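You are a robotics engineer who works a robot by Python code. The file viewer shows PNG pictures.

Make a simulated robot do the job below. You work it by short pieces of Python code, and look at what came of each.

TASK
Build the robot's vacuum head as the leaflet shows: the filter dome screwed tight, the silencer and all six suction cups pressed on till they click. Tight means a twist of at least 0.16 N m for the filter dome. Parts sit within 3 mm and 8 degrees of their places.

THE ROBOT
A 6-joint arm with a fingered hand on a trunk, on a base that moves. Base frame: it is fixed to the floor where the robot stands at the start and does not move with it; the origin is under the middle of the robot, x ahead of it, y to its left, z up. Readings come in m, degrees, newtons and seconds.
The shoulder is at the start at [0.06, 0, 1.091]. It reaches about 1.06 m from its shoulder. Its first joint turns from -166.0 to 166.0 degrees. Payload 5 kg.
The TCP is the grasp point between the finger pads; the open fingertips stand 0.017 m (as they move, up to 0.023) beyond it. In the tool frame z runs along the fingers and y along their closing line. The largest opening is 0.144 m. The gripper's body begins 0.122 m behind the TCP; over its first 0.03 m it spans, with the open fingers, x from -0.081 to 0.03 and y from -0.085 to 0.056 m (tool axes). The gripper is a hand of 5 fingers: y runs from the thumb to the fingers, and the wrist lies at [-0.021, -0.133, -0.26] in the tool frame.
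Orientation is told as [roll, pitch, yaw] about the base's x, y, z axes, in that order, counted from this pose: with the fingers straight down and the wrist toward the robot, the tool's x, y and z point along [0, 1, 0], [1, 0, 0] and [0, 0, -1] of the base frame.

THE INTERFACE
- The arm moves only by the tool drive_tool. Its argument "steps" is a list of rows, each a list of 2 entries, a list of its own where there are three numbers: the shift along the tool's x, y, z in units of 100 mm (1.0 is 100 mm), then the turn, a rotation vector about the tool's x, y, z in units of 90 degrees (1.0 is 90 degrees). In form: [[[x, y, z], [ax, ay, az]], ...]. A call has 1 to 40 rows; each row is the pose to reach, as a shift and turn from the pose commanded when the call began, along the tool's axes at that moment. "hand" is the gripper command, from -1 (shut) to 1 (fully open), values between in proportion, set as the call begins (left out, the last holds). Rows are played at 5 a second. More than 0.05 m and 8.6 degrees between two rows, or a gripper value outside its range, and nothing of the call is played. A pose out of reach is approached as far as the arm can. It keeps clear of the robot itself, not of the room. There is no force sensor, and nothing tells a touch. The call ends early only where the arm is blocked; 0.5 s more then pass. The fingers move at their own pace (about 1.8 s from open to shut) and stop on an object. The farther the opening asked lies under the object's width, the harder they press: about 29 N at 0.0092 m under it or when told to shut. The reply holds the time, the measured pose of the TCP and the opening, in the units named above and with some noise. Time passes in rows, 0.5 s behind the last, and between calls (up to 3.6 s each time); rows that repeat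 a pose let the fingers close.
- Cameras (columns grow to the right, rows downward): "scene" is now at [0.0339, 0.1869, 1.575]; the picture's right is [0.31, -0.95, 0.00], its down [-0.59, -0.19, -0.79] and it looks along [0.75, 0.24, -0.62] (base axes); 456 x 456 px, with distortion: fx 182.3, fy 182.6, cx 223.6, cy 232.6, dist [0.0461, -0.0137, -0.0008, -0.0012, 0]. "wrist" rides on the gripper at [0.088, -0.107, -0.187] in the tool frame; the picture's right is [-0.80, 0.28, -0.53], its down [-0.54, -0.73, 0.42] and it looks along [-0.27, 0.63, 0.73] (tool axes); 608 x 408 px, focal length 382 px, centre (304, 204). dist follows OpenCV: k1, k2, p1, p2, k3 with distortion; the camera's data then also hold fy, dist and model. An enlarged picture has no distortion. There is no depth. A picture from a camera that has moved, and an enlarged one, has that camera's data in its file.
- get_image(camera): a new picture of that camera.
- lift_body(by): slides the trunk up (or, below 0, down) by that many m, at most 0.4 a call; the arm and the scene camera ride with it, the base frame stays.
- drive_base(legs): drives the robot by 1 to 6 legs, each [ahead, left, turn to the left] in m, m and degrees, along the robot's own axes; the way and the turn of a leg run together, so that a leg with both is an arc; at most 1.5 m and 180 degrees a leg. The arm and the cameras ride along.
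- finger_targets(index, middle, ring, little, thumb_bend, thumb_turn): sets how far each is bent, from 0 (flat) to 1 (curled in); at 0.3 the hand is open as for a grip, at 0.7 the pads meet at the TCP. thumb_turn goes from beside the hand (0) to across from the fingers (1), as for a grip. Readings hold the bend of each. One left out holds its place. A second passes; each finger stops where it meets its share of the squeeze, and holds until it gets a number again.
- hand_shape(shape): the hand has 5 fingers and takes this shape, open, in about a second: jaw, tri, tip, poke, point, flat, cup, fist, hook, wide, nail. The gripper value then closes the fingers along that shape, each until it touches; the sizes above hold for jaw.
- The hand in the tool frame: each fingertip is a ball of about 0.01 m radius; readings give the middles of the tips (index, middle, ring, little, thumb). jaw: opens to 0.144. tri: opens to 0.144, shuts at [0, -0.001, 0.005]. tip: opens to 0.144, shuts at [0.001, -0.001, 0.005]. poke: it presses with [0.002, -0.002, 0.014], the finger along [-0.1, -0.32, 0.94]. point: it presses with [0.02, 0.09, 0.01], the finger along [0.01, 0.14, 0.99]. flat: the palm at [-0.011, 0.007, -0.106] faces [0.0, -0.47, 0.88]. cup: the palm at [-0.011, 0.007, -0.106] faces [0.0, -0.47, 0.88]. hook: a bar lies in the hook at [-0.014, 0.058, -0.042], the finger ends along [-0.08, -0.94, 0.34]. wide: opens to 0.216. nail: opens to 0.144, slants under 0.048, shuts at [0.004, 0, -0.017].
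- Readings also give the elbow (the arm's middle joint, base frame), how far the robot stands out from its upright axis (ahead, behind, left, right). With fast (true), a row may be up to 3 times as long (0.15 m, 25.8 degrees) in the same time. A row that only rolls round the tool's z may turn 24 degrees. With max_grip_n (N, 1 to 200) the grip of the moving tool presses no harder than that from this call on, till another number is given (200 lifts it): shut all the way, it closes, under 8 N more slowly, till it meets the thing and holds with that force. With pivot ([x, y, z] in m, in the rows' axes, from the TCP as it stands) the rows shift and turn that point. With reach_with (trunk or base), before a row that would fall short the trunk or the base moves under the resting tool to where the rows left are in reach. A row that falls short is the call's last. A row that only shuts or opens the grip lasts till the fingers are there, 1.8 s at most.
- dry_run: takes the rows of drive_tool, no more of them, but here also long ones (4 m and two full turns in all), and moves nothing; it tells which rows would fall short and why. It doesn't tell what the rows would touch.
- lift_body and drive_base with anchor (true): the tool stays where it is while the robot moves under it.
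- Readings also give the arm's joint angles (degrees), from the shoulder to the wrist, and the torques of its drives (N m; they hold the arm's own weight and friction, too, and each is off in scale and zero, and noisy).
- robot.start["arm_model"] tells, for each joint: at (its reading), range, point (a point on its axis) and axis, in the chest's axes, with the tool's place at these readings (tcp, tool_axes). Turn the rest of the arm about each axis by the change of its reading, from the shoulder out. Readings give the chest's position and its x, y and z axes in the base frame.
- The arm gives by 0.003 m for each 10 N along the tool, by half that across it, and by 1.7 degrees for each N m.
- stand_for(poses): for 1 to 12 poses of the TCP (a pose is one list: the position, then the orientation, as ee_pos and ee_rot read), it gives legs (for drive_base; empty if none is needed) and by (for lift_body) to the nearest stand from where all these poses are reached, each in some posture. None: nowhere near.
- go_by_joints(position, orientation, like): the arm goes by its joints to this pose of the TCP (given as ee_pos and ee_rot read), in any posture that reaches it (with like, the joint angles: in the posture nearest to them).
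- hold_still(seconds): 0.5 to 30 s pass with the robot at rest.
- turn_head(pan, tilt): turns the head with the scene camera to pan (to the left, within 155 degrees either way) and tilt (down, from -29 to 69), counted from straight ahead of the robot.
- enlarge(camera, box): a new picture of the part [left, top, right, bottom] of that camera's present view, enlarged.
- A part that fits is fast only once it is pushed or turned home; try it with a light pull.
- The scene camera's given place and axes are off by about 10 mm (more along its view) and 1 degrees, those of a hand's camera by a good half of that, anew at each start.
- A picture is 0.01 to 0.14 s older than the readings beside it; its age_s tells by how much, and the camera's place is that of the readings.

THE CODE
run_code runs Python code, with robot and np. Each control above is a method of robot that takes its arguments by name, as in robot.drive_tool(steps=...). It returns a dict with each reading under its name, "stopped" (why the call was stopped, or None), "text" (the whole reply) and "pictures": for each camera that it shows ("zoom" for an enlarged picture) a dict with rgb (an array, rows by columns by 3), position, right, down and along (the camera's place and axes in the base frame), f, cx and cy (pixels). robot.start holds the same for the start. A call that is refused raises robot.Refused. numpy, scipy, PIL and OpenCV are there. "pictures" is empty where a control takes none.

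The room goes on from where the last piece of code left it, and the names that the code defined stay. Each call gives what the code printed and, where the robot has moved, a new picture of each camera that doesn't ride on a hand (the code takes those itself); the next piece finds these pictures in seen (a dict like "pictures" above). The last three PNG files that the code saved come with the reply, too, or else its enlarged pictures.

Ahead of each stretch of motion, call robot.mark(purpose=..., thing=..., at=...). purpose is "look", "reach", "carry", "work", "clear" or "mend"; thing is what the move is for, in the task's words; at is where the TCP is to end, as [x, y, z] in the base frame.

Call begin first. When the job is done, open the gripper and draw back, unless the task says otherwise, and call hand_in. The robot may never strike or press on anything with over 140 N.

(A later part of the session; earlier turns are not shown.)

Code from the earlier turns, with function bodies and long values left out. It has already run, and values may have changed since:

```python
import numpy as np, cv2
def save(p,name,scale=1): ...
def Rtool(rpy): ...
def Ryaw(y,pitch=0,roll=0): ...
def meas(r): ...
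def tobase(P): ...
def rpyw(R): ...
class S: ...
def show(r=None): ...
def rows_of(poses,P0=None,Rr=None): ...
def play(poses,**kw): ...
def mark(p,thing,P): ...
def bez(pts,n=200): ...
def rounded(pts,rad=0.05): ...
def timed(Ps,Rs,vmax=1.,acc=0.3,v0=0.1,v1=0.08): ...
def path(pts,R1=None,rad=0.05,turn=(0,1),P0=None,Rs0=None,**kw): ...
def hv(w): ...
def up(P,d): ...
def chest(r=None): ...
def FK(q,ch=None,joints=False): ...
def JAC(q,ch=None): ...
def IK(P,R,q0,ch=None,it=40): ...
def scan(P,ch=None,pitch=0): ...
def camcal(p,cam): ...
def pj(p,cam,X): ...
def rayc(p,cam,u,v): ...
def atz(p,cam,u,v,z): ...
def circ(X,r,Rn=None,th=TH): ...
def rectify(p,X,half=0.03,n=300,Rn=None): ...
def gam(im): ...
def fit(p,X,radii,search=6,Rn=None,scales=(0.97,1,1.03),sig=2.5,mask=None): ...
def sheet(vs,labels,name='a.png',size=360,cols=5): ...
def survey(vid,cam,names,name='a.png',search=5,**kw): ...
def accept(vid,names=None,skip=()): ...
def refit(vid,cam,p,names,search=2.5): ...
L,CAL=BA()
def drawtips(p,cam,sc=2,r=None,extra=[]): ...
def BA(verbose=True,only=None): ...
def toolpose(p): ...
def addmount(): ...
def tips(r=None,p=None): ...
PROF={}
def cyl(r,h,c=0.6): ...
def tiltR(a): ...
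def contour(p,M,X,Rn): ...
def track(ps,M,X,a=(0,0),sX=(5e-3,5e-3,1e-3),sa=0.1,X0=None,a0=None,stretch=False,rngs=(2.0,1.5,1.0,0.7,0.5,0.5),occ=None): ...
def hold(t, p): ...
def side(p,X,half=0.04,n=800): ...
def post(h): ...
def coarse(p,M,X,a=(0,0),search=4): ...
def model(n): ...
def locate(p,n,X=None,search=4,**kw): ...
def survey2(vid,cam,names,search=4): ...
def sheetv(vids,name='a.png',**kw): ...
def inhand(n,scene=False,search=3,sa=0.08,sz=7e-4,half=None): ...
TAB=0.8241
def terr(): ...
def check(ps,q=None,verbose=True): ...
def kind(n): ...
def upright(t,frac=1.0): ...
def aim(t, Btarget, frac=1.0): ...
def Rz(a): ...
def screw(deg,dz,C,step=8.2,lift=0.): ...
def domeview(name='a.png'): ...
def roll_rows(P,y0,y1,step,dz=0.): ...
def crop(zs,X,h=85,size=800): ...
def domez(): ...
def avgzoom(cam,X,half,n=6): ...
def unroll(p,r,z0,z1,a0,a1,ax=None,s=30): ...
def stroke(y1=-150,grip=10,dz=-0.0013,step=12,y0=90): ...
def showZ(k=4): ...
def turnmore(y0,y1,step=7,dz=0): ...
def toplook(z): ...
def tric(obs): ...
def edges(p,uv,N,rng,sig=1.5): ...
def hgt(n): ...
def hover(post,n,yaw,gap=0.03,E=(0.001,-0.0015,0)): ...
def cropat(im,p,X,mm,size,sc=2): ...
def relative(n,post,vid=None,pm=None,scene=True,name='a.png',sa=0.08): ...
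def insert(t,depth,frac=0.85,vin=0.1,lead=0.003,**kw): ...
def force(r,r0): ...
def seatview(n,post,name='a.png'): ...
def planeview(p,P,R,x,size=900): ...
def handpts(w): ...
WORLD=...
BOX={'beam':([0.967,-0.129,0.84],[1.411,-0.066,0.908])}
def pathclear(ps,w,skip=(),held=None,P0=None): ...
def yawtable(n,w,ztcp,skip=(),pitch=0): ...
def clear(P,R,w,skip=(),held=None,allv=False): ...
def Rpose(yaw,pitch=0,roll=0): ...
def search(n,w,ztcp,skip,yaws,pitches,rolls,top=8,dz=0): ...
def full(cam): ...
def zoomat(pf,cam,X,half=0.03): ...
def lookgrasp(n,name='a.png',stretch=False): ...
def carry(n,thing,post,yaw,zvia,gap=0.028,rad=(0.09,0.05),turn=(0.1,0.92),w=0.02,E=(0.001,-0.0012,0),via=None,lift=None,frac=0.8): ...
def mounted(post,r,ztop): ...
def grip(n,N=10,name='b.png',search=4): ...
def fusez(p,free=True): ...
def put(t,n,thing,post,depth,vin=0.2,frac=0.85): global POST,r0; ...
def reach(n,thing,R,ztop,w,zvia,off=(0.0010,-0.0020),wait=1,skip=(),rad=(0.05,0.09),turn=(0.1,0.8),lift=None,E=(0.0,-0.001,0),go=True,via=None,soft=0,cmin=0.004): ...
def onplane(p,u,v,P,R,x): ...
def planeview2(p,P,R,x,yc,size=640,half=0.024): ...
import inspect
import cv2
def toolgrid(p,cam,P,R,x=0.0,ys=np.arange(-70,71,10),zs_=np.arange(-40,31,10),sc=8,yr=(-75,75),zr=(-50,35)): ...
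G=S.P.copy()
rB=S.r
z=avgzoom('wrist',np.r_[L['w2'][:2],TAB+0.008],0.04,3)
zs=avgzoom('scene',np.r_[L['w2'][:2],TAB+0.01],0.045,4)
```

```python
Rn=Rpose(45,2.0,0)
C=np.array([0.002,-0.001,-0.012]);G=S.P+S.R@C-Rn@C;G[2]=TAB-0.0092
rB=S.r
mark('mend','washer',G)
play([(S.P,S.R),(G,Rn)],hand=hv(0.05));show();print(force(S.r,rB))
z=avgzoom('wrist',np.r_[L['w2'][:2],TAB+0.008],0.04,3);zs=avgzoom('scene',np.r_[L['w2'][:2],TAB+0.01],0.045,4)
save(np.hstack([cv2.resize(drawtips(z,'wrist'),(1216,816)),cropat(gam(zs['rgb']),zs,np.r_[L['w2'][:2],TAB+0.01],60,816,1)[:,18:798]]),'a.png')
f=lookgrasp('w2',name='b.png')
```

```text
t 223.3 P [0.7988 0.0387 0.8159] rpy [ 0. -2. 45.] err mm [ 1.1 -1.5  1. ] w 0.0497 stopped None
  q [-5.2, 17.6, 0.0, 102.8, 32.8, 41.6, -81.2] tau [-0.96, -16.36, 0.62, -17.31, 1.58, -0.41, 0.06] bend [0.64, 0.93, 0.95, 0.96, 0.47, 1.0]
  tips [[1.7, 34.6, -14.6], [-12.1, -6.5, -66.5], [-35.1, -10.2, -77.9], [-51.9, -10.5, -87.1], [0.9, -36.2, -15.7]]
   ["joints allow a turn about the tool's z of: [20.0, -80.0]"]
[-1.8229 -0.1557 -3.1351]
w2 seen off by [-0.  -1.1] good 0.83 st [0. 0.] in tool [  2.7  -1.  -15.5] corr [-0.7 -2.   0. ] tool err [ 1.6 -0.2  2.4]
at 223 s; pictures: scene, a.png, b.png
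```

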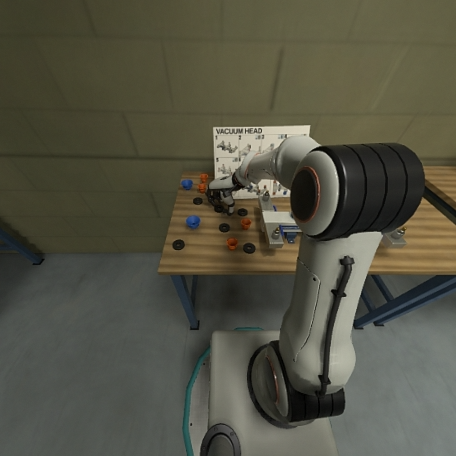

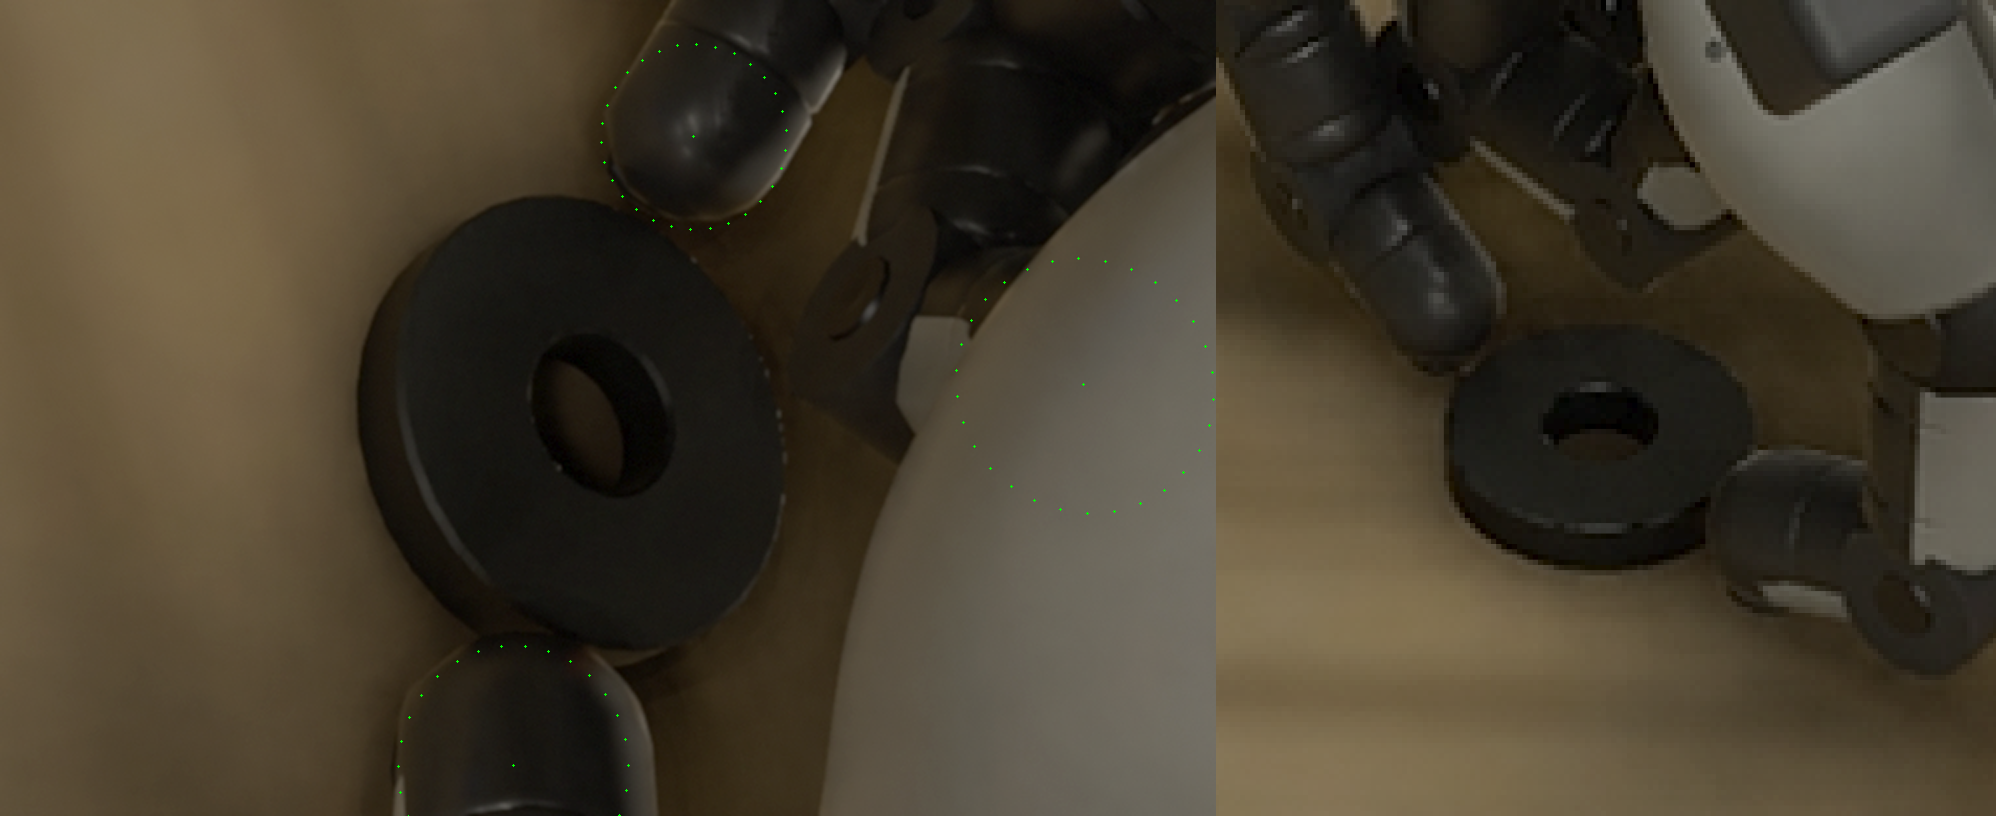

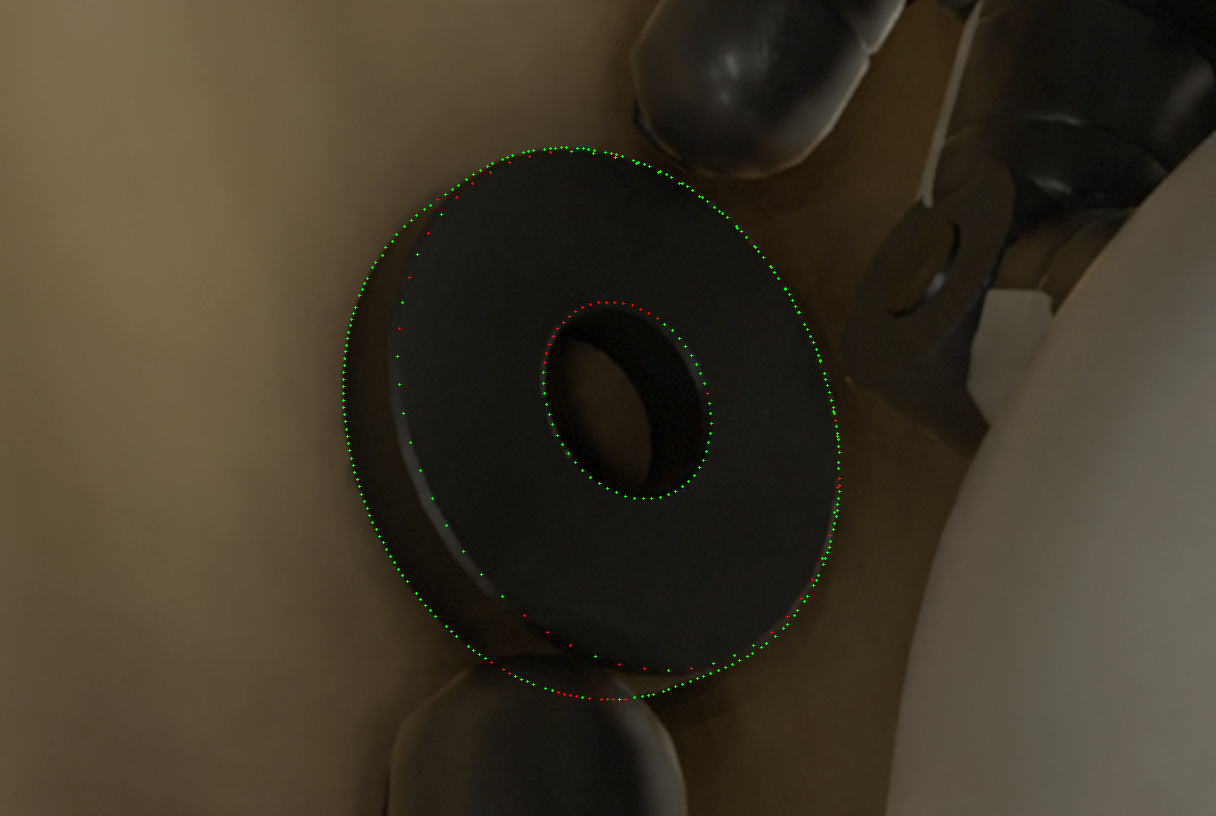

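```python
mark('mend','washer',S.P)
play([(S.P,S.R)],hand=-1,max_grip_n=5);show();print(force(S.r,rB))
z=avgzoom('wrist',np.r_[L['w2'][:2],TAB+0.008],0.04,3);zs=avgzoom('scene',np.r_[L['w2'][:2],TAB+0.01],0.045,4)
save(np.hstack([cv2.resize(drawtips(z,'wrist'),(1216,816)),cropat(gam(zs['rgb']),zs,np.r_[L['w2'][:2],TAB+0.01],60,816,1)[:,18:798]]),'a.png')
f=lookgrasp('w2',name='b.png')
```

```text
t 224.4 P [0.798  0.0381 0.8142] rpy [ 0.1 -2.  45. ] err mm [ 0.4 -2.1 -0.7] w 0.0404 stopped None
  q [-5.2, 17.8, 0.0, 102.9, 33.1, 41.5, -81.4] tau [-1.48, -17.67, 0.79, -18.85, 1.64, -0.36, 0.11] bend [0.7, 0.96, 0.98, 0.99, 0.48, 1.0]
  tips [[1.7, 30.3, -15.9], [-11.5, -5.5, -73.9], [-35.0, -9.3, -83.9], [-51.1, -9.7, -93.2], [1.3, -30.4, -17.2]]
   ["joints allow a turn about the tool's z of: [20.0, -80.0]"]
[-2.2321 -0.1196 -0.9295]
w2 seen off by [-1.4 -1.7] good 0.64 st [0. 0.] in tool [  3.1  -0.6 -16.8] corr [-1.1 -1.9  0. ] tool err [ 0.8 -0.8  1. ]
at 224 s; pictures: scene, a.png, b.png
```

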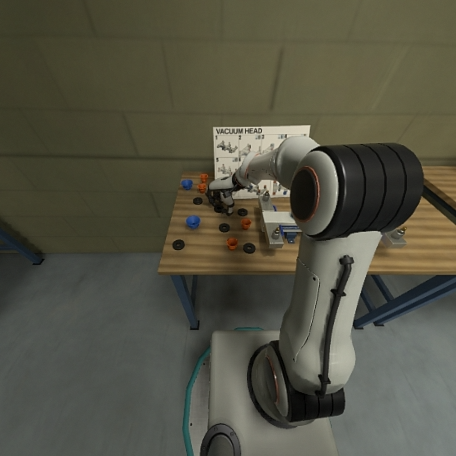

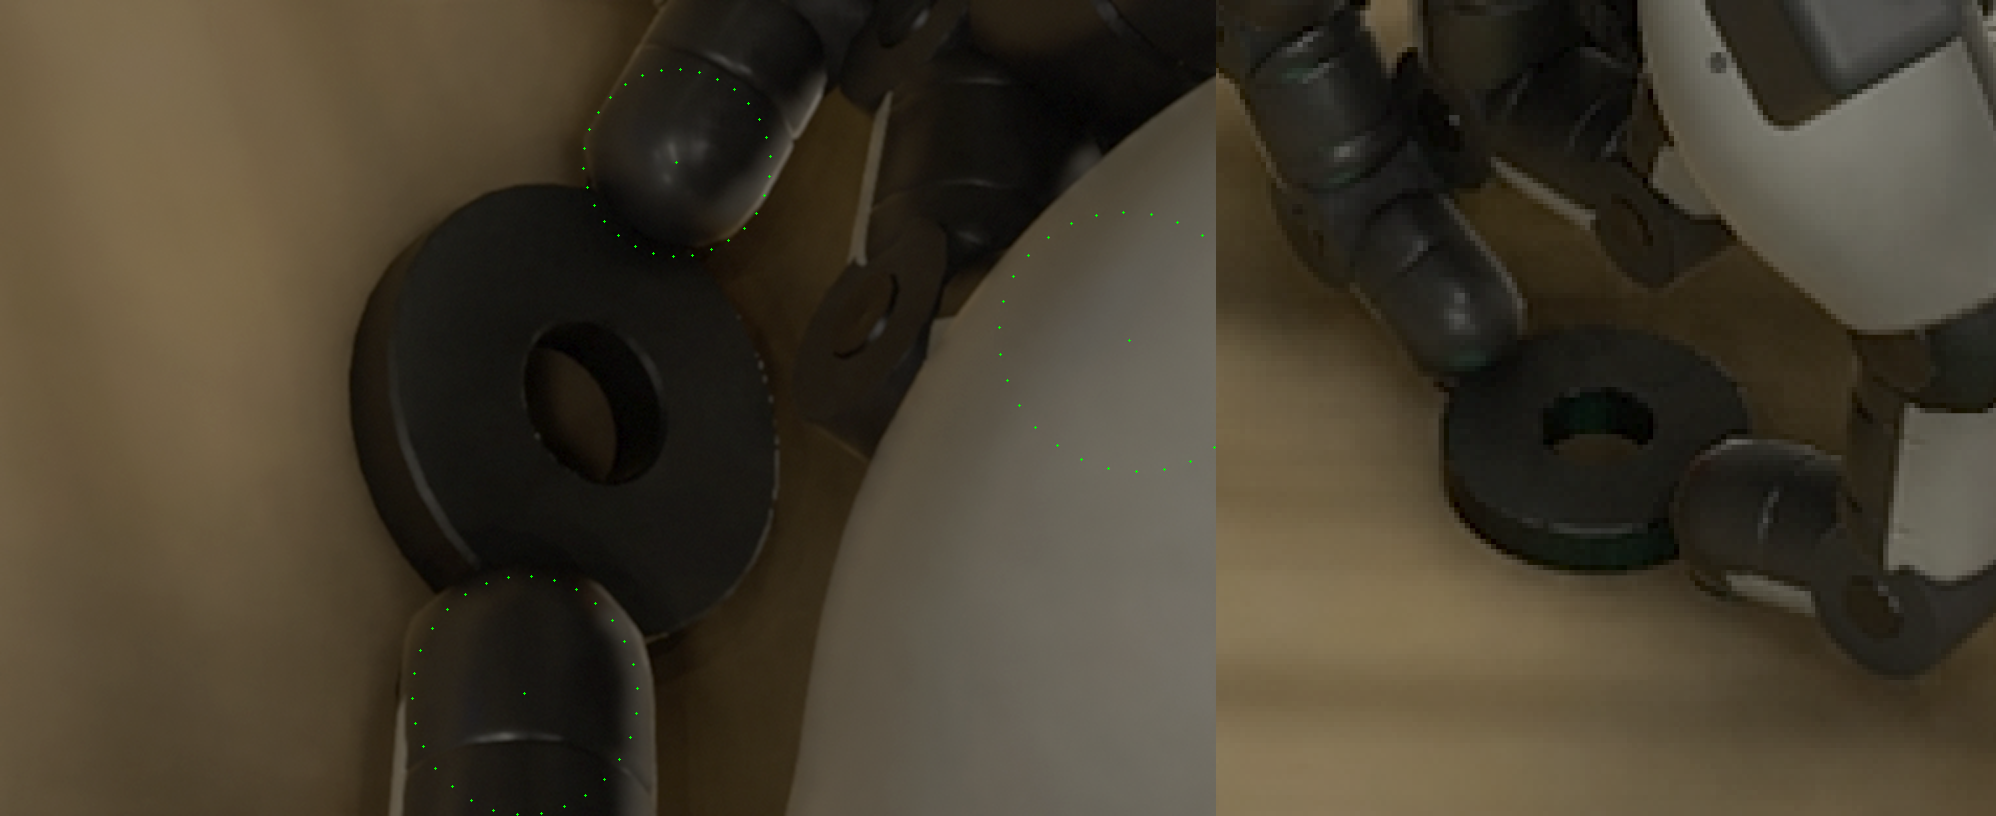

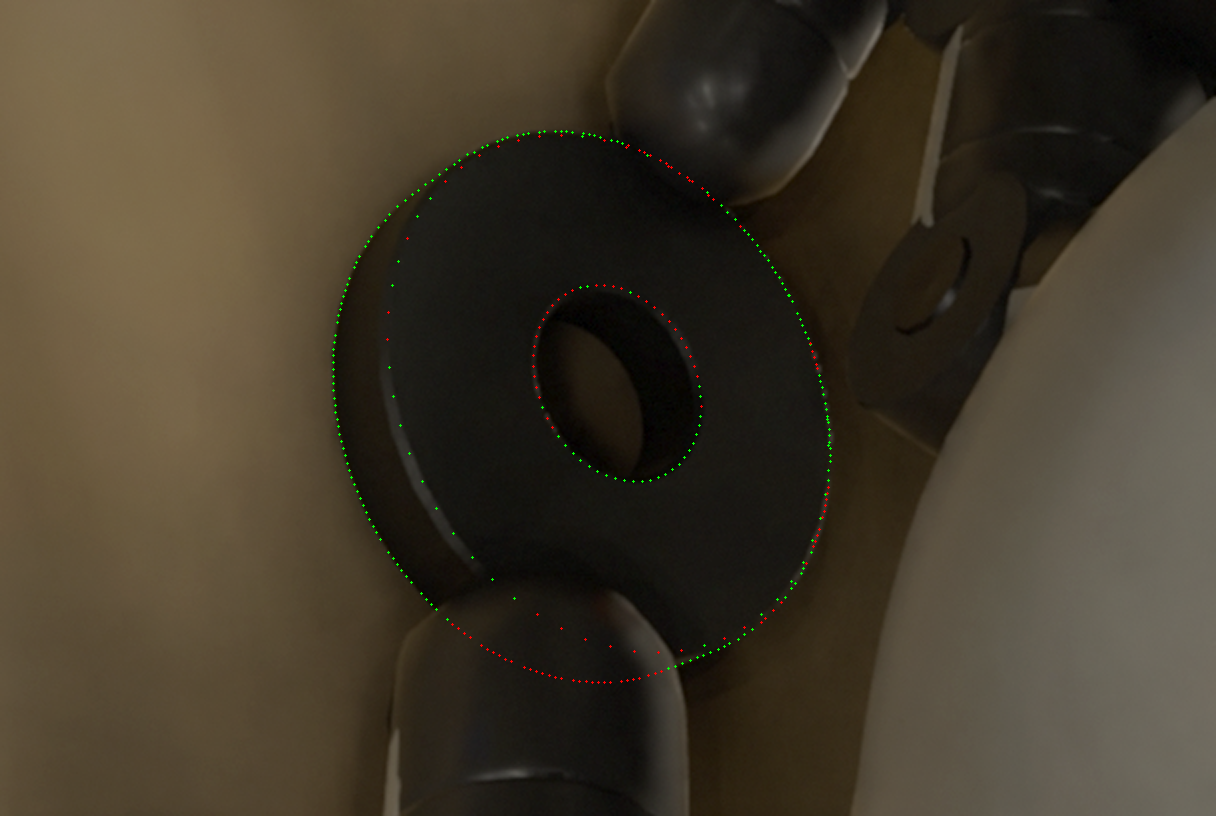

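```python
G=up(S.P,0.024)
mark('carry','washer',G)
play([(up(S.P,d),S.R) for d in (0.008,0.016,0.024)]);show()
X=S.P+S.R@[0.002,0,-0.012]
z=avgzoom('wrist',X,0.04,3);zs=avgzoom('scene',X,0.045,4)
save(np.hstack([cv2.resize(drawtips(z,'wrist'),(1216,816)),cropat(gam(zs['rgb']),zs,X,60,816,1)[:,18:798]]),'a.png')
```

```text
t 225.6 P [0.7982 0.0386 0.836 ] rpy [ 0.2 -2.  45. ] err mm [ 0.6 -1.5 -2.9] w 0.04 stopped None
  q [-5.2, 16.3, 0.0, 101.4, 29.8, 44.0, -78.9] tau [0.01, -18.95, 0.65, -19.82, 1.77, -0.51, 0.04] bend [0.7, 1.0, 1.0, 1.0, 0.48, 1.0]
  tips [[1.7, 30.3, -15.9], [-11.9, -3.3, -80.7], [-36.2, -7.9, -91.4], [-51.9, -8.3, -98.5], [3.2, -31.3, -18.3]]
   ["joints allow a turn about the tool's z of: [20.0, -80.0]"]
at 226 s; pictures: scene, a.png
```

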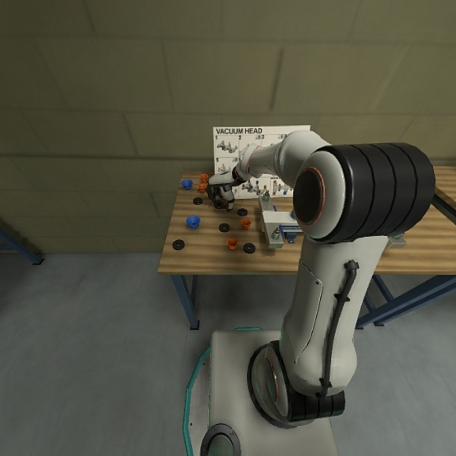

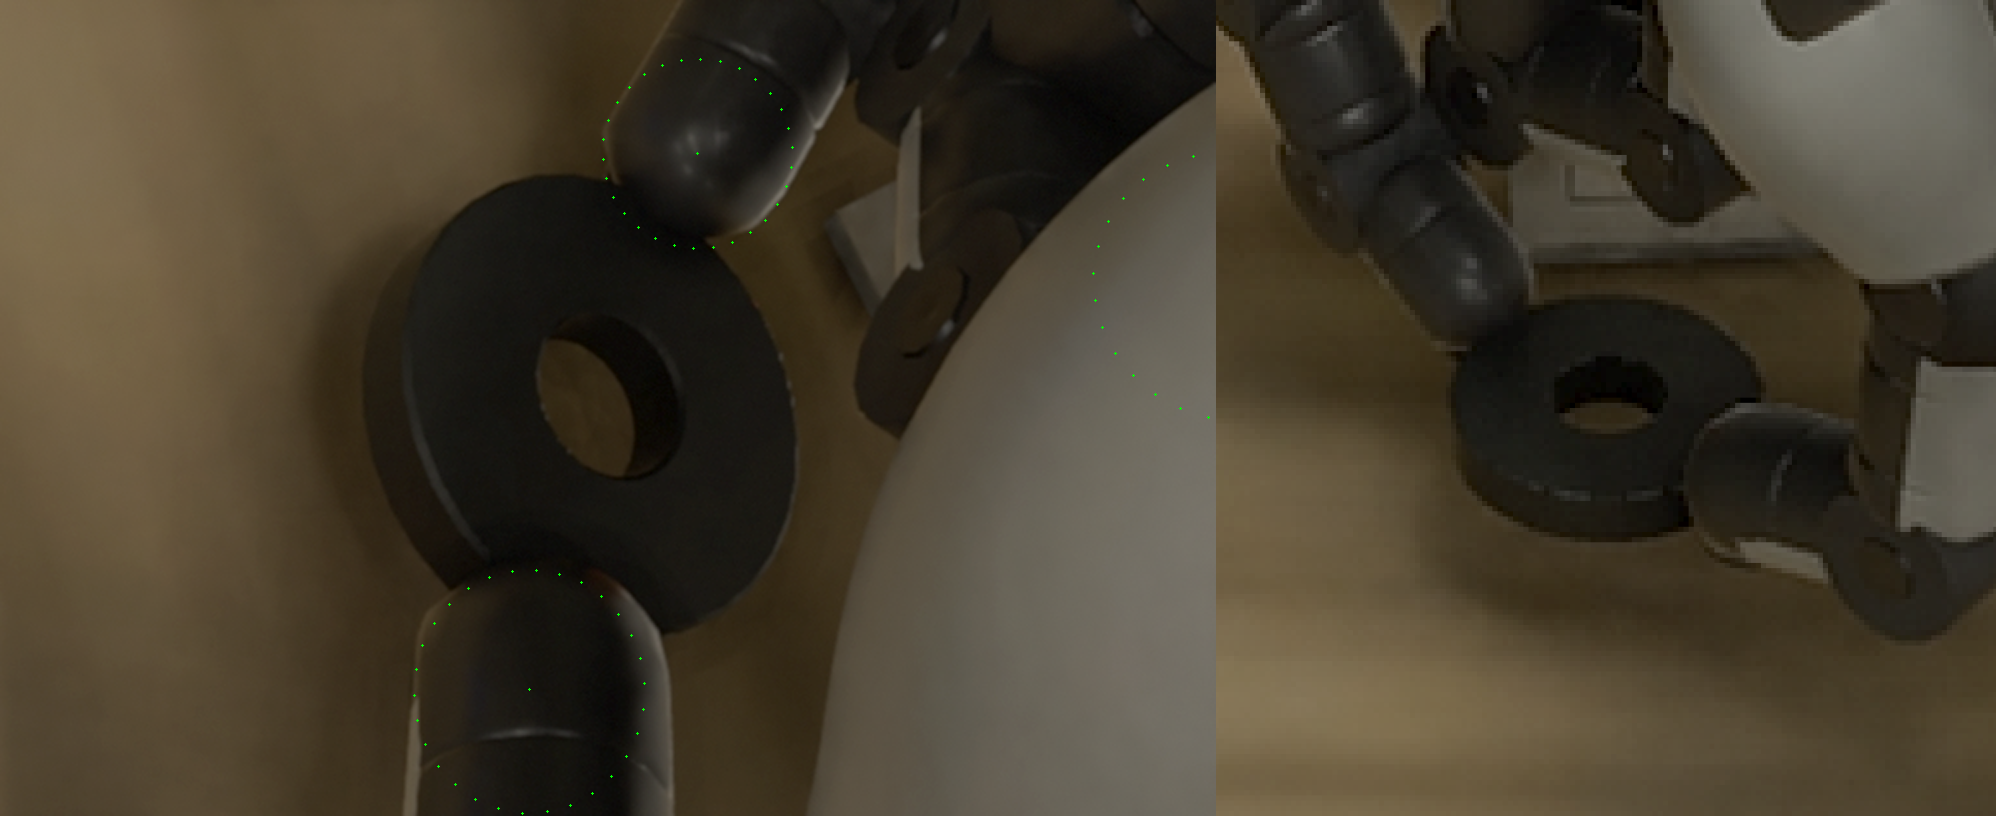

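```python
handpts_tri=handpts
def handpts_nail(w):
    d=(w*1000-50)/2
    ch=[[(2,35+d,-14,10),(5,55+d,-31,11),(10,66+.5*d,-60,11),(12,43,-105,13)],
        [(-12,-5,-67,10),(-13,8,-50,11),(-14,40,-47,11),(-12,43,-100,13)],
        [(2,-35-d,-16,11),(2,-70-d,-29,13),(2,-66-.5*d,-72,16),(8,-45,-120,24)],
        [(-36,-10,-78,10),(-38,5,-58,10),(-40,38,-45,11),(-37,38,-100,13)],
        [(-52,-11,-88,10),(-56,9,-68,10),(-60,44,-54,11),(-64,38,-100,15)],
        [(-55,20,-125,27),(-45,-50,-175,35),(-21,-133,-260,50)],[(0,20,-125,30),(0,-50,-175,35)],[(88,-107,-187,30),(20,-110,-200,20)]]
    out=[]
    for c in ch:
        c=np.array(c,float)
        for a,b in zip(c[:-1],c[1:]): out+=[a+(b-a)*x for x in np.linspace(0,1,6)]
    return np.array(out)/1000
handpts=handpts_nail
WORLD.pop('w2',None)
t=inhand('w2',sz=4e-4);print(np.round(S.hX*1000,1),np.round(np.degrees(S.hA),1))
zs=avgzoom('scene',S.P+[0,0,0.05],0.1,3);im=cv2.resize(gam(zs['rgb']),None,fx=2,fy=2);P,R=toolpose(full('wrist'))
Rc,c=camcal(zs,'scene')
for h in handpts(0.041)[:90]:
    X=P+R@h[:3];u,v=(pj(zs,'scene',X)[0]+.5)*2;cv2.circle(im,(int(u),int(v)),int(2*zs['f']*h[3]/((X-c)@Rc[:,2])),(0,255,0),1)
save(np.hstack([im,cv2.resize(t['vis'][0],(1080,724)).repeat(1,0)[np.clip(np.arange(912),0,723)]]),'a.png')
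print(WORLD.keys(),BOX)
```

```text
part top [0.7957 0.0363 0.8548] bottom [0.7956 0.0363 0.8462] tilt [0.1 0.9] good 0.70 | tool err [-0.5 -0.7 -0.8]
in hand [  3.2  -0.7 -16.7] tilt deg [-0.3  1.4]
[  3.2  -0.7 -16.7] [ -0.3   1.4 -57.3]
dict_keys(['b1', 'b2', 'o1', 'o2', 'o3', 'o4', 'w1', 'w3', 'w4', 'w5', 'w6', 'pFL', 'pNL', 'pFM', 'pNM', 'pFR', 'pNR', 'dome', 'sil', 'pFL_932', 'pNL_932', 'pNR_932', 'pFR_932', 'pFM_962', 'pNM_962']) {'beam': ([0.967, -0.129, 0.84], [1.411, -0.066, 0.908]), 'armL': ([0.968, -0.229, 0.875], [1.01, 0.034, 0.908]), 'armM': ([1.1680000000000001, -0.229, 0.875], [1.21, 0.034, 0.908]), 'armR': ([1.368, -0.229, 0.875], [1.41, 0.034, 0.908]), 'plate': ([0.77, 0.105, 0.8241], [1.2, 0.3, 0.8281000000000001])}
at 226 s; pictures: a.png
```

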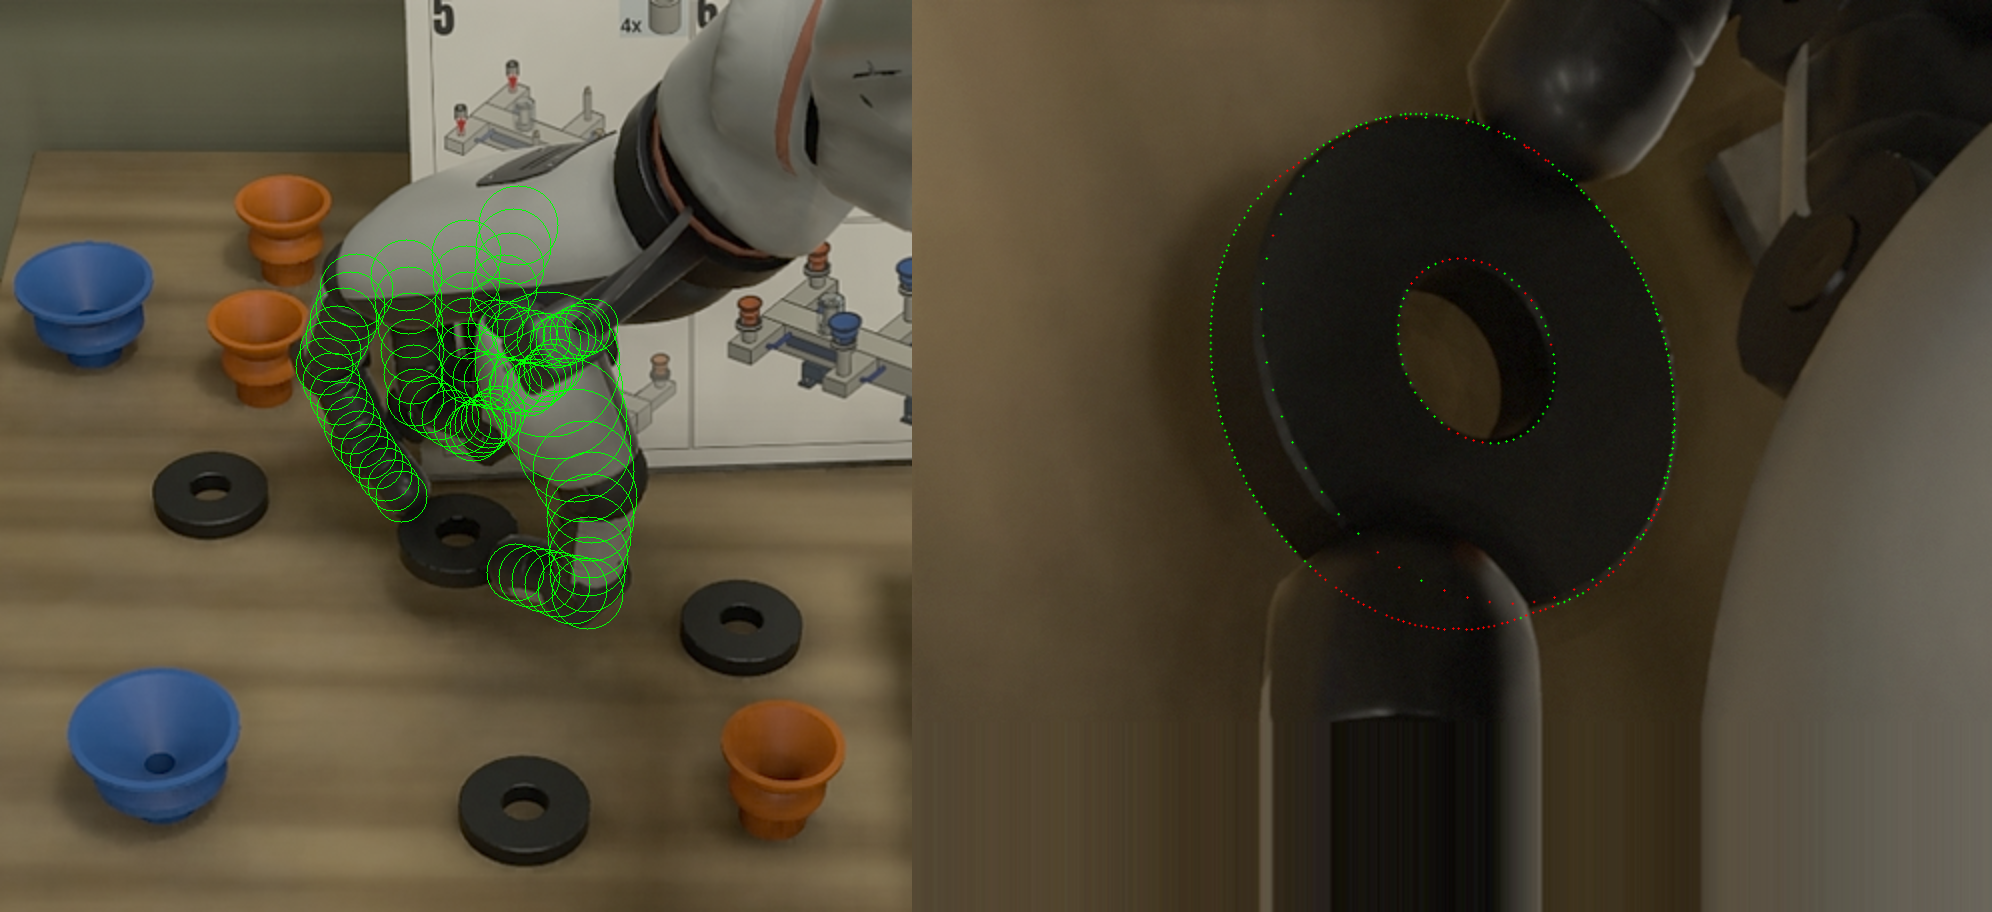

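```python
print(PROF)
for n in ['w1','w3','w4','w5','w6']: yawtable(n,0.052,TAB-0.005,pitch=2)
```

```text
{'filt': {'prof': [(np.float64(11.59470919964401), np.float64(0.0)), (np.float64(12.09020959279119), np.float64(-0.664674015729563)), (np.float64(12.09020959279119), np.float64(-4.4311601048637534)), (np.float64(12.585709985938369), np.float64(-4.985055117971722)), (np.float64(12.585709985938369), np.float64(-34.34149081269409)), (np.float64(12.09020959279119), np.float64(-35.44928083891003)), (np.float64(12.09020959279119), np.float64(-37.6648608913419))], 'top': [6.7]}, 'p': {'prof': [(3.5, 0), (4.5, -0.7), (4.95, -1.7), (4.95, -12), (6.5, -12.01), (7.15, -12.5), (7.4, -13.4), (7.4, -45)], 'top': [3.5]}, 'pM': {'prof': [(3.5, 0), (4.5, -0.7), (4.95, -1.7), (4.95, -12), (6.5, -12.01), (7.15, -12.5), (7.4, -13.4), (7.4, -75)], 'top': [3.5]}, 'pfil': {'prof': [(4.4, 0), (5.5, -0.7), (6, -1.7), (6, -20), (17, -20.01), (18, -21), (18, -30)], 'top': [4.4, (17, -20)]}, 'psil': {'prof': [(3.5, 0), (4.5, -0.7), (4.95, -1.7), (4.95, -12), (8.4, -12.01), (9, -12.6), (9, -17)], 'top': [3.5]}, 'boss': {'prof': [(17, 0), (18, -1), (18, -11.5)], 'top': [17]}, 'dome': {'prof': [(19.6, 0), (22.8, -3.2), (22.8, -58)], 'top': []}, 'sil': {'prof': [(np.float64(8.944934497219549), np.float64(0.0)), (np.float64(10.955032137044167), np.float64(-2.042110378199776)), (np.float64(10.955032137044167), np.float64(-50.03170426589451))], 'top': [8.9, (10.9, -2)]}, 's': {'prof': [(11.9, 0), (12.5, -0.7), (12.5, -23.7), (11.9, -24.4)], 'top': [8.6, 11.9]}, 'l': {'prof': [(11.9, 0), (12.5, -0.7), (12.5, -52.8), (11.9, -53.5)], 'top': [8.6, 11.9]}, 'w': {'prof': [(22.3, 0), (22.9, -0.6), (22.9, -8.0), (22.3, -8.6)], 'top': [8.5, 22.3]}}
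w1  -60:19 -50:9 -40:-0 -30:-7 -20:-12 -10:-10 0:-3 10:6 20:-1 30:-5 40:-5 50:-2 60:4 70:8 80:12 90:11 100:5 110:3
w3  -60:-12 -50:-13 -40:-13 -30:-13 -20:-13 -10:-9 0:-13 10:-12 20:-4 30:0 40:1 50:-2 60:-10 70:-15 80:-16 90:-17 100:-17 110:-15
w4  -60:9 -50:4 -40:2 -30:4 -20:4 -10:9 0:7 10:0 20:-1 30:4 40:13 50:25 60:13 70:1 80:-11 90:-18 100:-16 110:-7
w5  -60:23 -50:16 -40:11 -30:11 -20:14 -10:20 0:21 10:12 20:7 30:5 40:7 50:13 60:22 70:28 80:32 90:38 100:45 110:36
w6  -60:-13 -50:-13 -40:-22 -30:-16 -20:X-13 -10:X-13 0:X-13 10:X-13 20:X-9 30:-7 40:-4 50:-12 60:-17 70:-19 80:-19 90:-19 100:-19 110:-19
at 226 s; pictures: none, as the robot has not moved
```

```python
PROF['ps']={'prof':[(3.5,0),(4.5,-0.7),(4.95,-1.7),(4.95,-12),(6.5,-12.01),(7.15,-12.5),(7.4,-13.4),(7.4,-20.7),(11.9,-20.71),(12.5,-21.4),(12.5,-44)],'top':[3.5]}
PROF['pw']={'prof':[(3.5,0),(4.5,-0.7),(4.95,-1.7),(4.95,-12)],'top':[3.5]}
src=inspect.getsource(relative).replace("def relative(n,post,vid=None,pm=None,scene=True,name='a.png',sa=0.08):","def relative(n,post,vid=None,pm='ps',scene=True,name='a.png',sa=0.08,dep=0.019):\n    occ=lambda p,X,uv:X[:,2]>L[post][2]-dep").replace("locate(zw,pm,L[post])","locate(zw,pm,L[post],occ=occ)").replace("locate(zs,pm,L[post],search=3)","locate(zs,pm,L[post],search=3,occ=occ)")
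relative0=relative;exec(src)
search('w3',0.052,TAB-0.003,(),range(20,56,4),[2],[0,4,8,12],top=5)
search('w6',0.052,TAB-0.003,(),range(20,56,3),[2],[0,4,8,12,16],top=5)
search('w1',0.052,TAB-0.003,(),range(0,100,5),[2],[0,4,8],top=5)
```

```text
w3 yaw 40 pitch 2 roll 8 j4 113 {'armL': 12, 'o4': 13, 'pFL': 16, 'beam': 18}
w3 yaw 36 pitch 2 roll 4 j4 112 {'pFL': 9, 'armL': 10, 'o4': 11, 'beam': 19}
w3 yaw 40 pitch 2 roll 4 j4 111 {'pFL': 9, 'armL': 10, 'o4': 16, 'beam': 17}
w3 yaw 40 pitch 2 roll 12 j4 116 {'o4': 10, 'armL': 15, 'beam': 18, 'pFL': 25}
w3 yaw 36 pitch 2 roll 8 j4 114 {'o4': 8, 'armL': 16, 'pFL': 17, 'beam': 19}
w6 yaw 38 pitch 2 roll 8 j4 146 {'armL': 7, 'o3': 8, 'pNL': 10, 'beam': 20}
w6 yaw 35 pitch 2 roll 8 j4 146 {'armL': 6, 'pNL': 10, 'o3': 11, 'beam': 19}
w6 yaw 41 pitch 2 roll 8 j4 145 {'o3': 5, 'armL': 8, 'pNL': 10, 'beam': 21}
w6 yaw 41 pitch 2 roll 4 j4 143 {'armL': 2, 'pNL': 5, 'o3': 8, 'beam': 16}
w6 yaw 38 pitch 2 roll 4 j4 144 {'armL': 1, 'pNL': 4, 'o3': 11, 'beam': 15}
w1 yaw 80 pitch 2 roll 8 j4 76 {'b1': 23, 'plate': 24, 'o2': 24, 'leaflet': 29}
w1 yaw 75 pitch 2 roll 8 j4 79 {'o2': 22, 'b1': 24, 'plate': 29, 'leaflet': 35}
w1 yaw 80 pitch 2 roll 4 j4 72 {'b1': 19, 'o2': 20, 'plate': 22, 'leaflet': 28}
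w1 yaw 70 pitch 2 roll 8 j4 82 {'o2': 19, 'b1': 25, 'plate': 34, 'leaflet': 41}
w1 yaw 85 pitch 2 roll 8 j4 73 {'plate': 19, 'leaflet': 24, 'b1': 24, 'o2': 26}
at 226 s; pictures: none, as the robot has not moved
```

```python
if carry('w2','washer','pFR',15,1.03,gap=0.036,via=[np.array([1.0,-0.015,1.03])],lift=0.99,rad=(0.07,0.05),w=0.041):
    t=relative('w2','pFR')
```

```text
rows 20 ik err 0.0000 min sv 0.043 max step [5. 6. 0. 9. 5. 5. 5.] end [ 47.  37.   0.  50.   8.  90. -93.] min j6 44 max j4 101
least clearance 21 mm to leaflet
t 230.8 P [1.39   0.0051 0.9798] rpy [-0.4 -1.1 15. ] err mm [ 0.3 -2.2 -1.1] w 0.0396 stopped None
  q [47.7, 36.6, 0.0, 50.9, 8.0, 89.5, -92.8] tau [-0.86, -23.79, 0.48, -19.25, 2.58, -0.14, 0.13] bend [0.7, 1.0, 1.0, 1.0, 0.48, 1.0]
  tips [[3.4, 29.3, -15.9], [-11.9, -3.3, -80.7], [-36.2, -7.9, -91.4], [-51.9, -8.3, -98.5], [2.6, -32.0, -17.8]]
   ["joints allow a turn about the tool's z of: [140.0, -20.0]"]
part top [1.3865 0.0035 0.9972] bottom [1.3866 0.0034 0.9886] tilt [-0.6 -0.8] good 0.78 | tool err [-0.5 -2.2 -0. ]
in hand [  2.9  -0.5 -16.3] tilt deg [0.1 2. ]
scene rel [-0.9  0.4 35.6]
wrist rel [-0.9  1.1 35.6] post seen off by [-0.2 -1.9] good 0.18 => rel [-0.8  1.  35.6]
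at 231 s; pictures: scene, a.png
```

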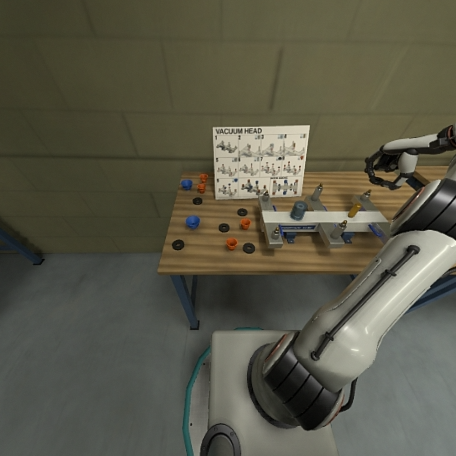

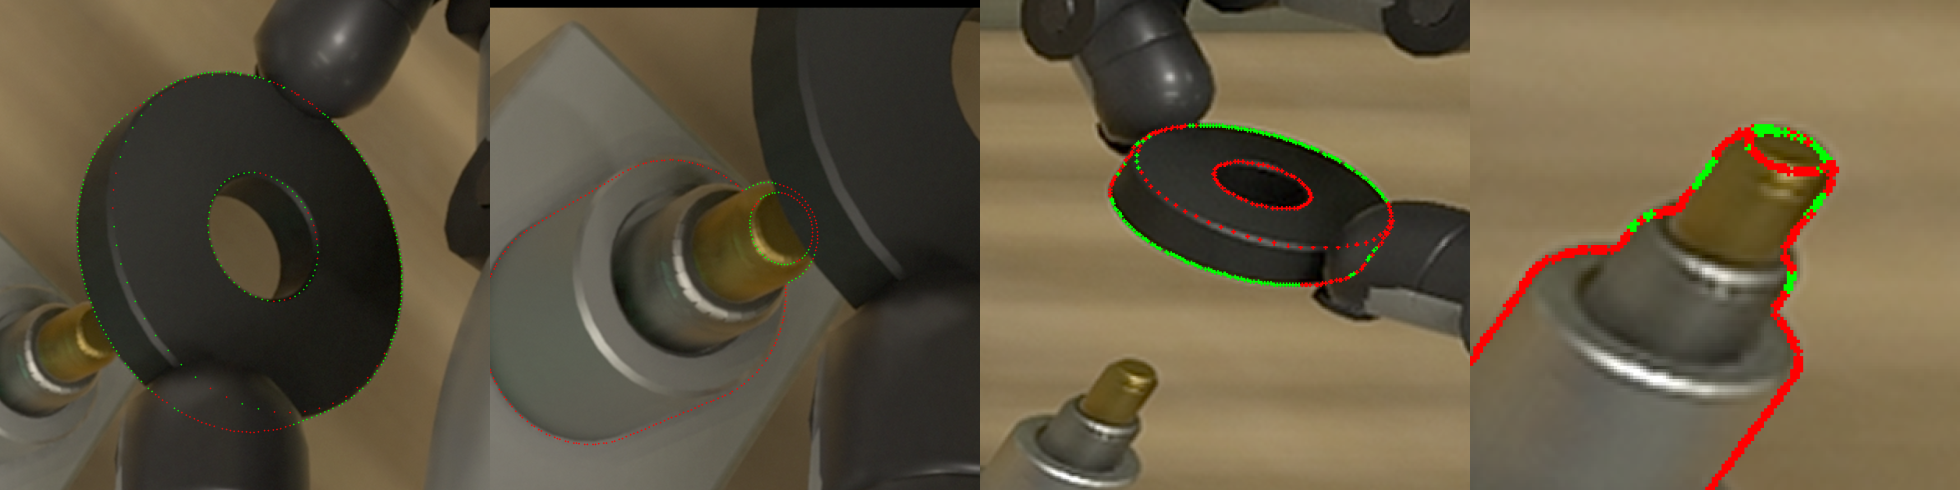

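```python
t=put(t,'w2','washer','pFR',0.0202,vin=0.15)
```

```text
t 232.5 P [1.3904 0.0038 0.9239] rpy [ 0.2 -1.6 14.8] err mm [-0.1 -2.5 -1.2] w 0.0396 stopped None
  q [48.0, 36.0, 0.0, 59.9, 13.5, 81.3, -95.0] tau [-0.89, -23.84, 0.62, -18.91, 2.78, -0.17, 0.11] bend [0.7, 1.0, 1.0, 1.0, 0.48, 1.0]
  tips [[3.4, 29.3, -15.9], [-11.9, -3.3, -80.7], [-36.2, -7.9, -91.4], [-51.9, -8.3, -98.5], [2.6, -32.0, -17.8]]
   ["joints allow a turn about the tool's z of: [150.0, -20.0]"]
force [ 0.0217  0.4915 -0.0404]
part top [1.3885 0.0032 0.9417] bottom [1.3885 0.0033 0.9331] tilt [ 0.2 -0. ] good 0.77 | tool err [ 0.5 -1.5  0.2]
in hand [  2.8  -0.4 -16.3] tilt deg [0.2 1.5]
bottom rel. to post top [  1.    0.9 -20. ]
at 232 s; pictures: scene, a.png
```

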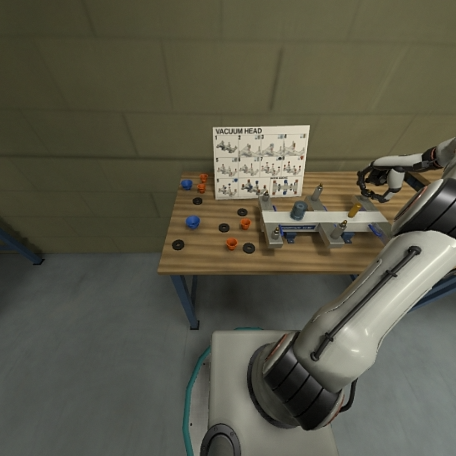

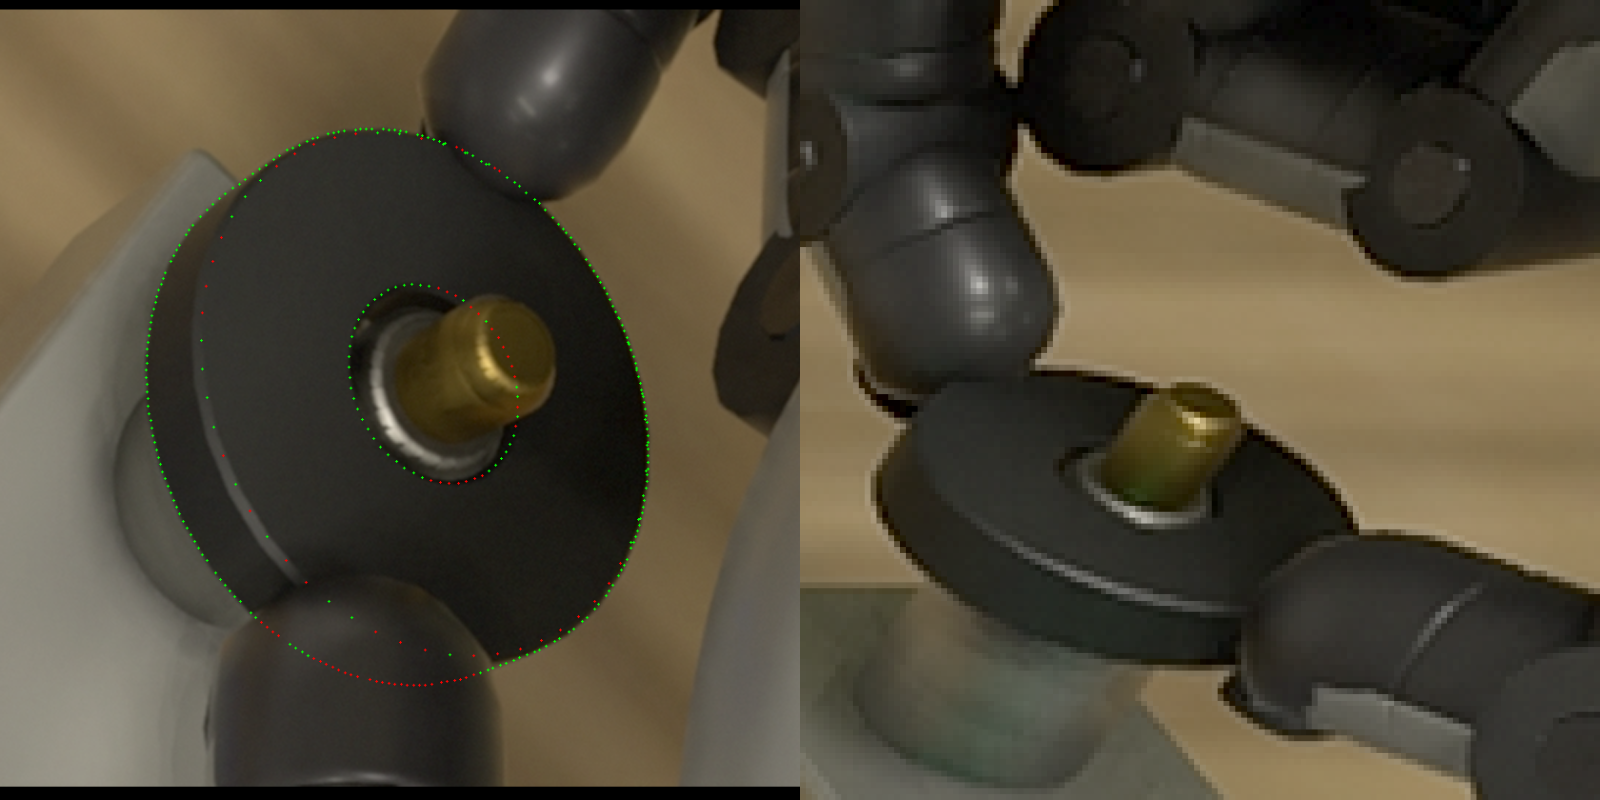

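```python
CW=np.array([0.0025,-0.0008,-0.0165])
def wfinal(xy,R,roll=0):
    G=np.r_[xy,0]-R@CW;G[2]=TAB+0.0063+0.0001*abs(roll)-(R@[0.002,0,-0.0155])[2];return G
def wreach(n,yaw,roll,zvia,via=None,skip=(),lift=None,rad=(0.05,0.09),turn=(0.1,0.8),E=(0,-0.001),above=0.008,cmin=0.004,go=True):
    R=Rpose(yaw,2,roll);G=up(wfinal(L[n][:2]-np.array(E),R,roll),above);S.roll=roll
    pts=[np.r_[S.P[:2],lift or zvia]]+(via or [])+[np.r_[G[:2],zvia],G]
    ps=[(S.P,S.R)]+path(pts,R,rad=[rad[0]]+[0.08]*len(via or [])+[rad[1]],turn=turn,v1=0.06)
    assert check(ps);c=pathclear(ps[2:],0.05,(n,)+tuple(skip),P0=ps[1])
    if go and c>cmin:
        mark('reach','washer',G);play(ps,hand=hv(0.05),max_grip_n=200);show();return True
    print('NOT MOVED');return False
def wlook(n,name='a.png'):
    z=avgzoom('wrist',np.r_[L[n][:2],TAB+0.004],0.036,2);X0=np.r_[L[n][:2],TAB+0.0086];f=locate(z,n,X0)
    P,R=toolpose(z);ff=track(z,model(n),f['X'],sX=(5e-3,5e-3,5e-3),sa=1e-5,rngs=(0.6,0.4,0.4))
    S.wxy=S.P[:2]+(f['X']-P)[:2]
    print(n,'seen off by',np.round(f['d'][:2]*1000,1),'good %.2f'%f['good'],'in tool',np.round(R.T@(f['X']-P)*1000,1),'by size',np.round(R.T@(ff['X']-P)*1000,1),'tool err',np.round((P-S.P)*1000,1),'corr',np.round((wfinal(S.wxy,S.R,S.roll)-S.P)*1000,1))
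    save(f['big'],name);return f
def wstand(n,dz=0):
    G=up(wfinal(S.wxy,S.R,S.roll),dz);rB=S.r;S.rB=rB
    mark('reach','washer',G);play([(up(G,0.003),S.R),(G,S.R)]);show();F=force(S.r,rB);print('force',F);return F
def wshut(n):
    play([(S.P,S.R)],hand=-1,max_grip_n=5);show();print('force',force(S.r,S.rB));WORLD.pop(n,None)
    S.hX=CW.copy();S.hA=S.R.T@[0,0,1];t=inhand(n,sz=4e-4);save(t['vis'][0],'b.png');return t
k=mounted('pFR',0.023,0.941)
if wreach('w4',50,0,0.97,via=[np.array([1.25,-0.03,1.02]),np.array([0.98,-0.07,1.02])],lift=1.01,skip=('pFR','pFR_932',k)):
    f=wlook('w4')
```

```text
rows 21 ik err 0.0000 min sv 0.048 max step [5. 7. 0. 9. 5. 7. 4.] end [ -3.   1.   0. 122.  37.  44. -93.] min j6 44 max j4 122
least clearance 22 mm to o4
t 238.6 P [ 0.821  -0.0781  0.8209] rpy [-0.1 -2.1 50. ] err mm [ 0.1 -1.1 -2. ] w 0.0501 stopped None
  q [-2.5, 1.3, 0.0, 122.6, 37.2, 44.2, -93.5] tau [0.03, -13.18, 0.41, -18.3, 2.1, -0.11, 0.11] bend [0.65, 0.93, 0.95, 0.96, 0.47, 1.0]
  tips [[2.1, 35.4, -13.5], [-12.2, -4.9, -66.9], [-35.3, -10.1, -77.4], [-51.2, -11.5, -88.0], [0.9, -35.6, -16.7]]
   ["joints allow a turn about the tool's z of: [20.0, -80.0]"]
w4 seen off by [-0.5 -1. ] good 0.74 in tool [  3.   -1.9 -10.4] by size [ 2.7 -1.4 -9.4] tool err [-0.8 -1.  -0.5] corr [ 0.4 -1.  -8. ]
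at 239 s; pictures: scene, a.png
```

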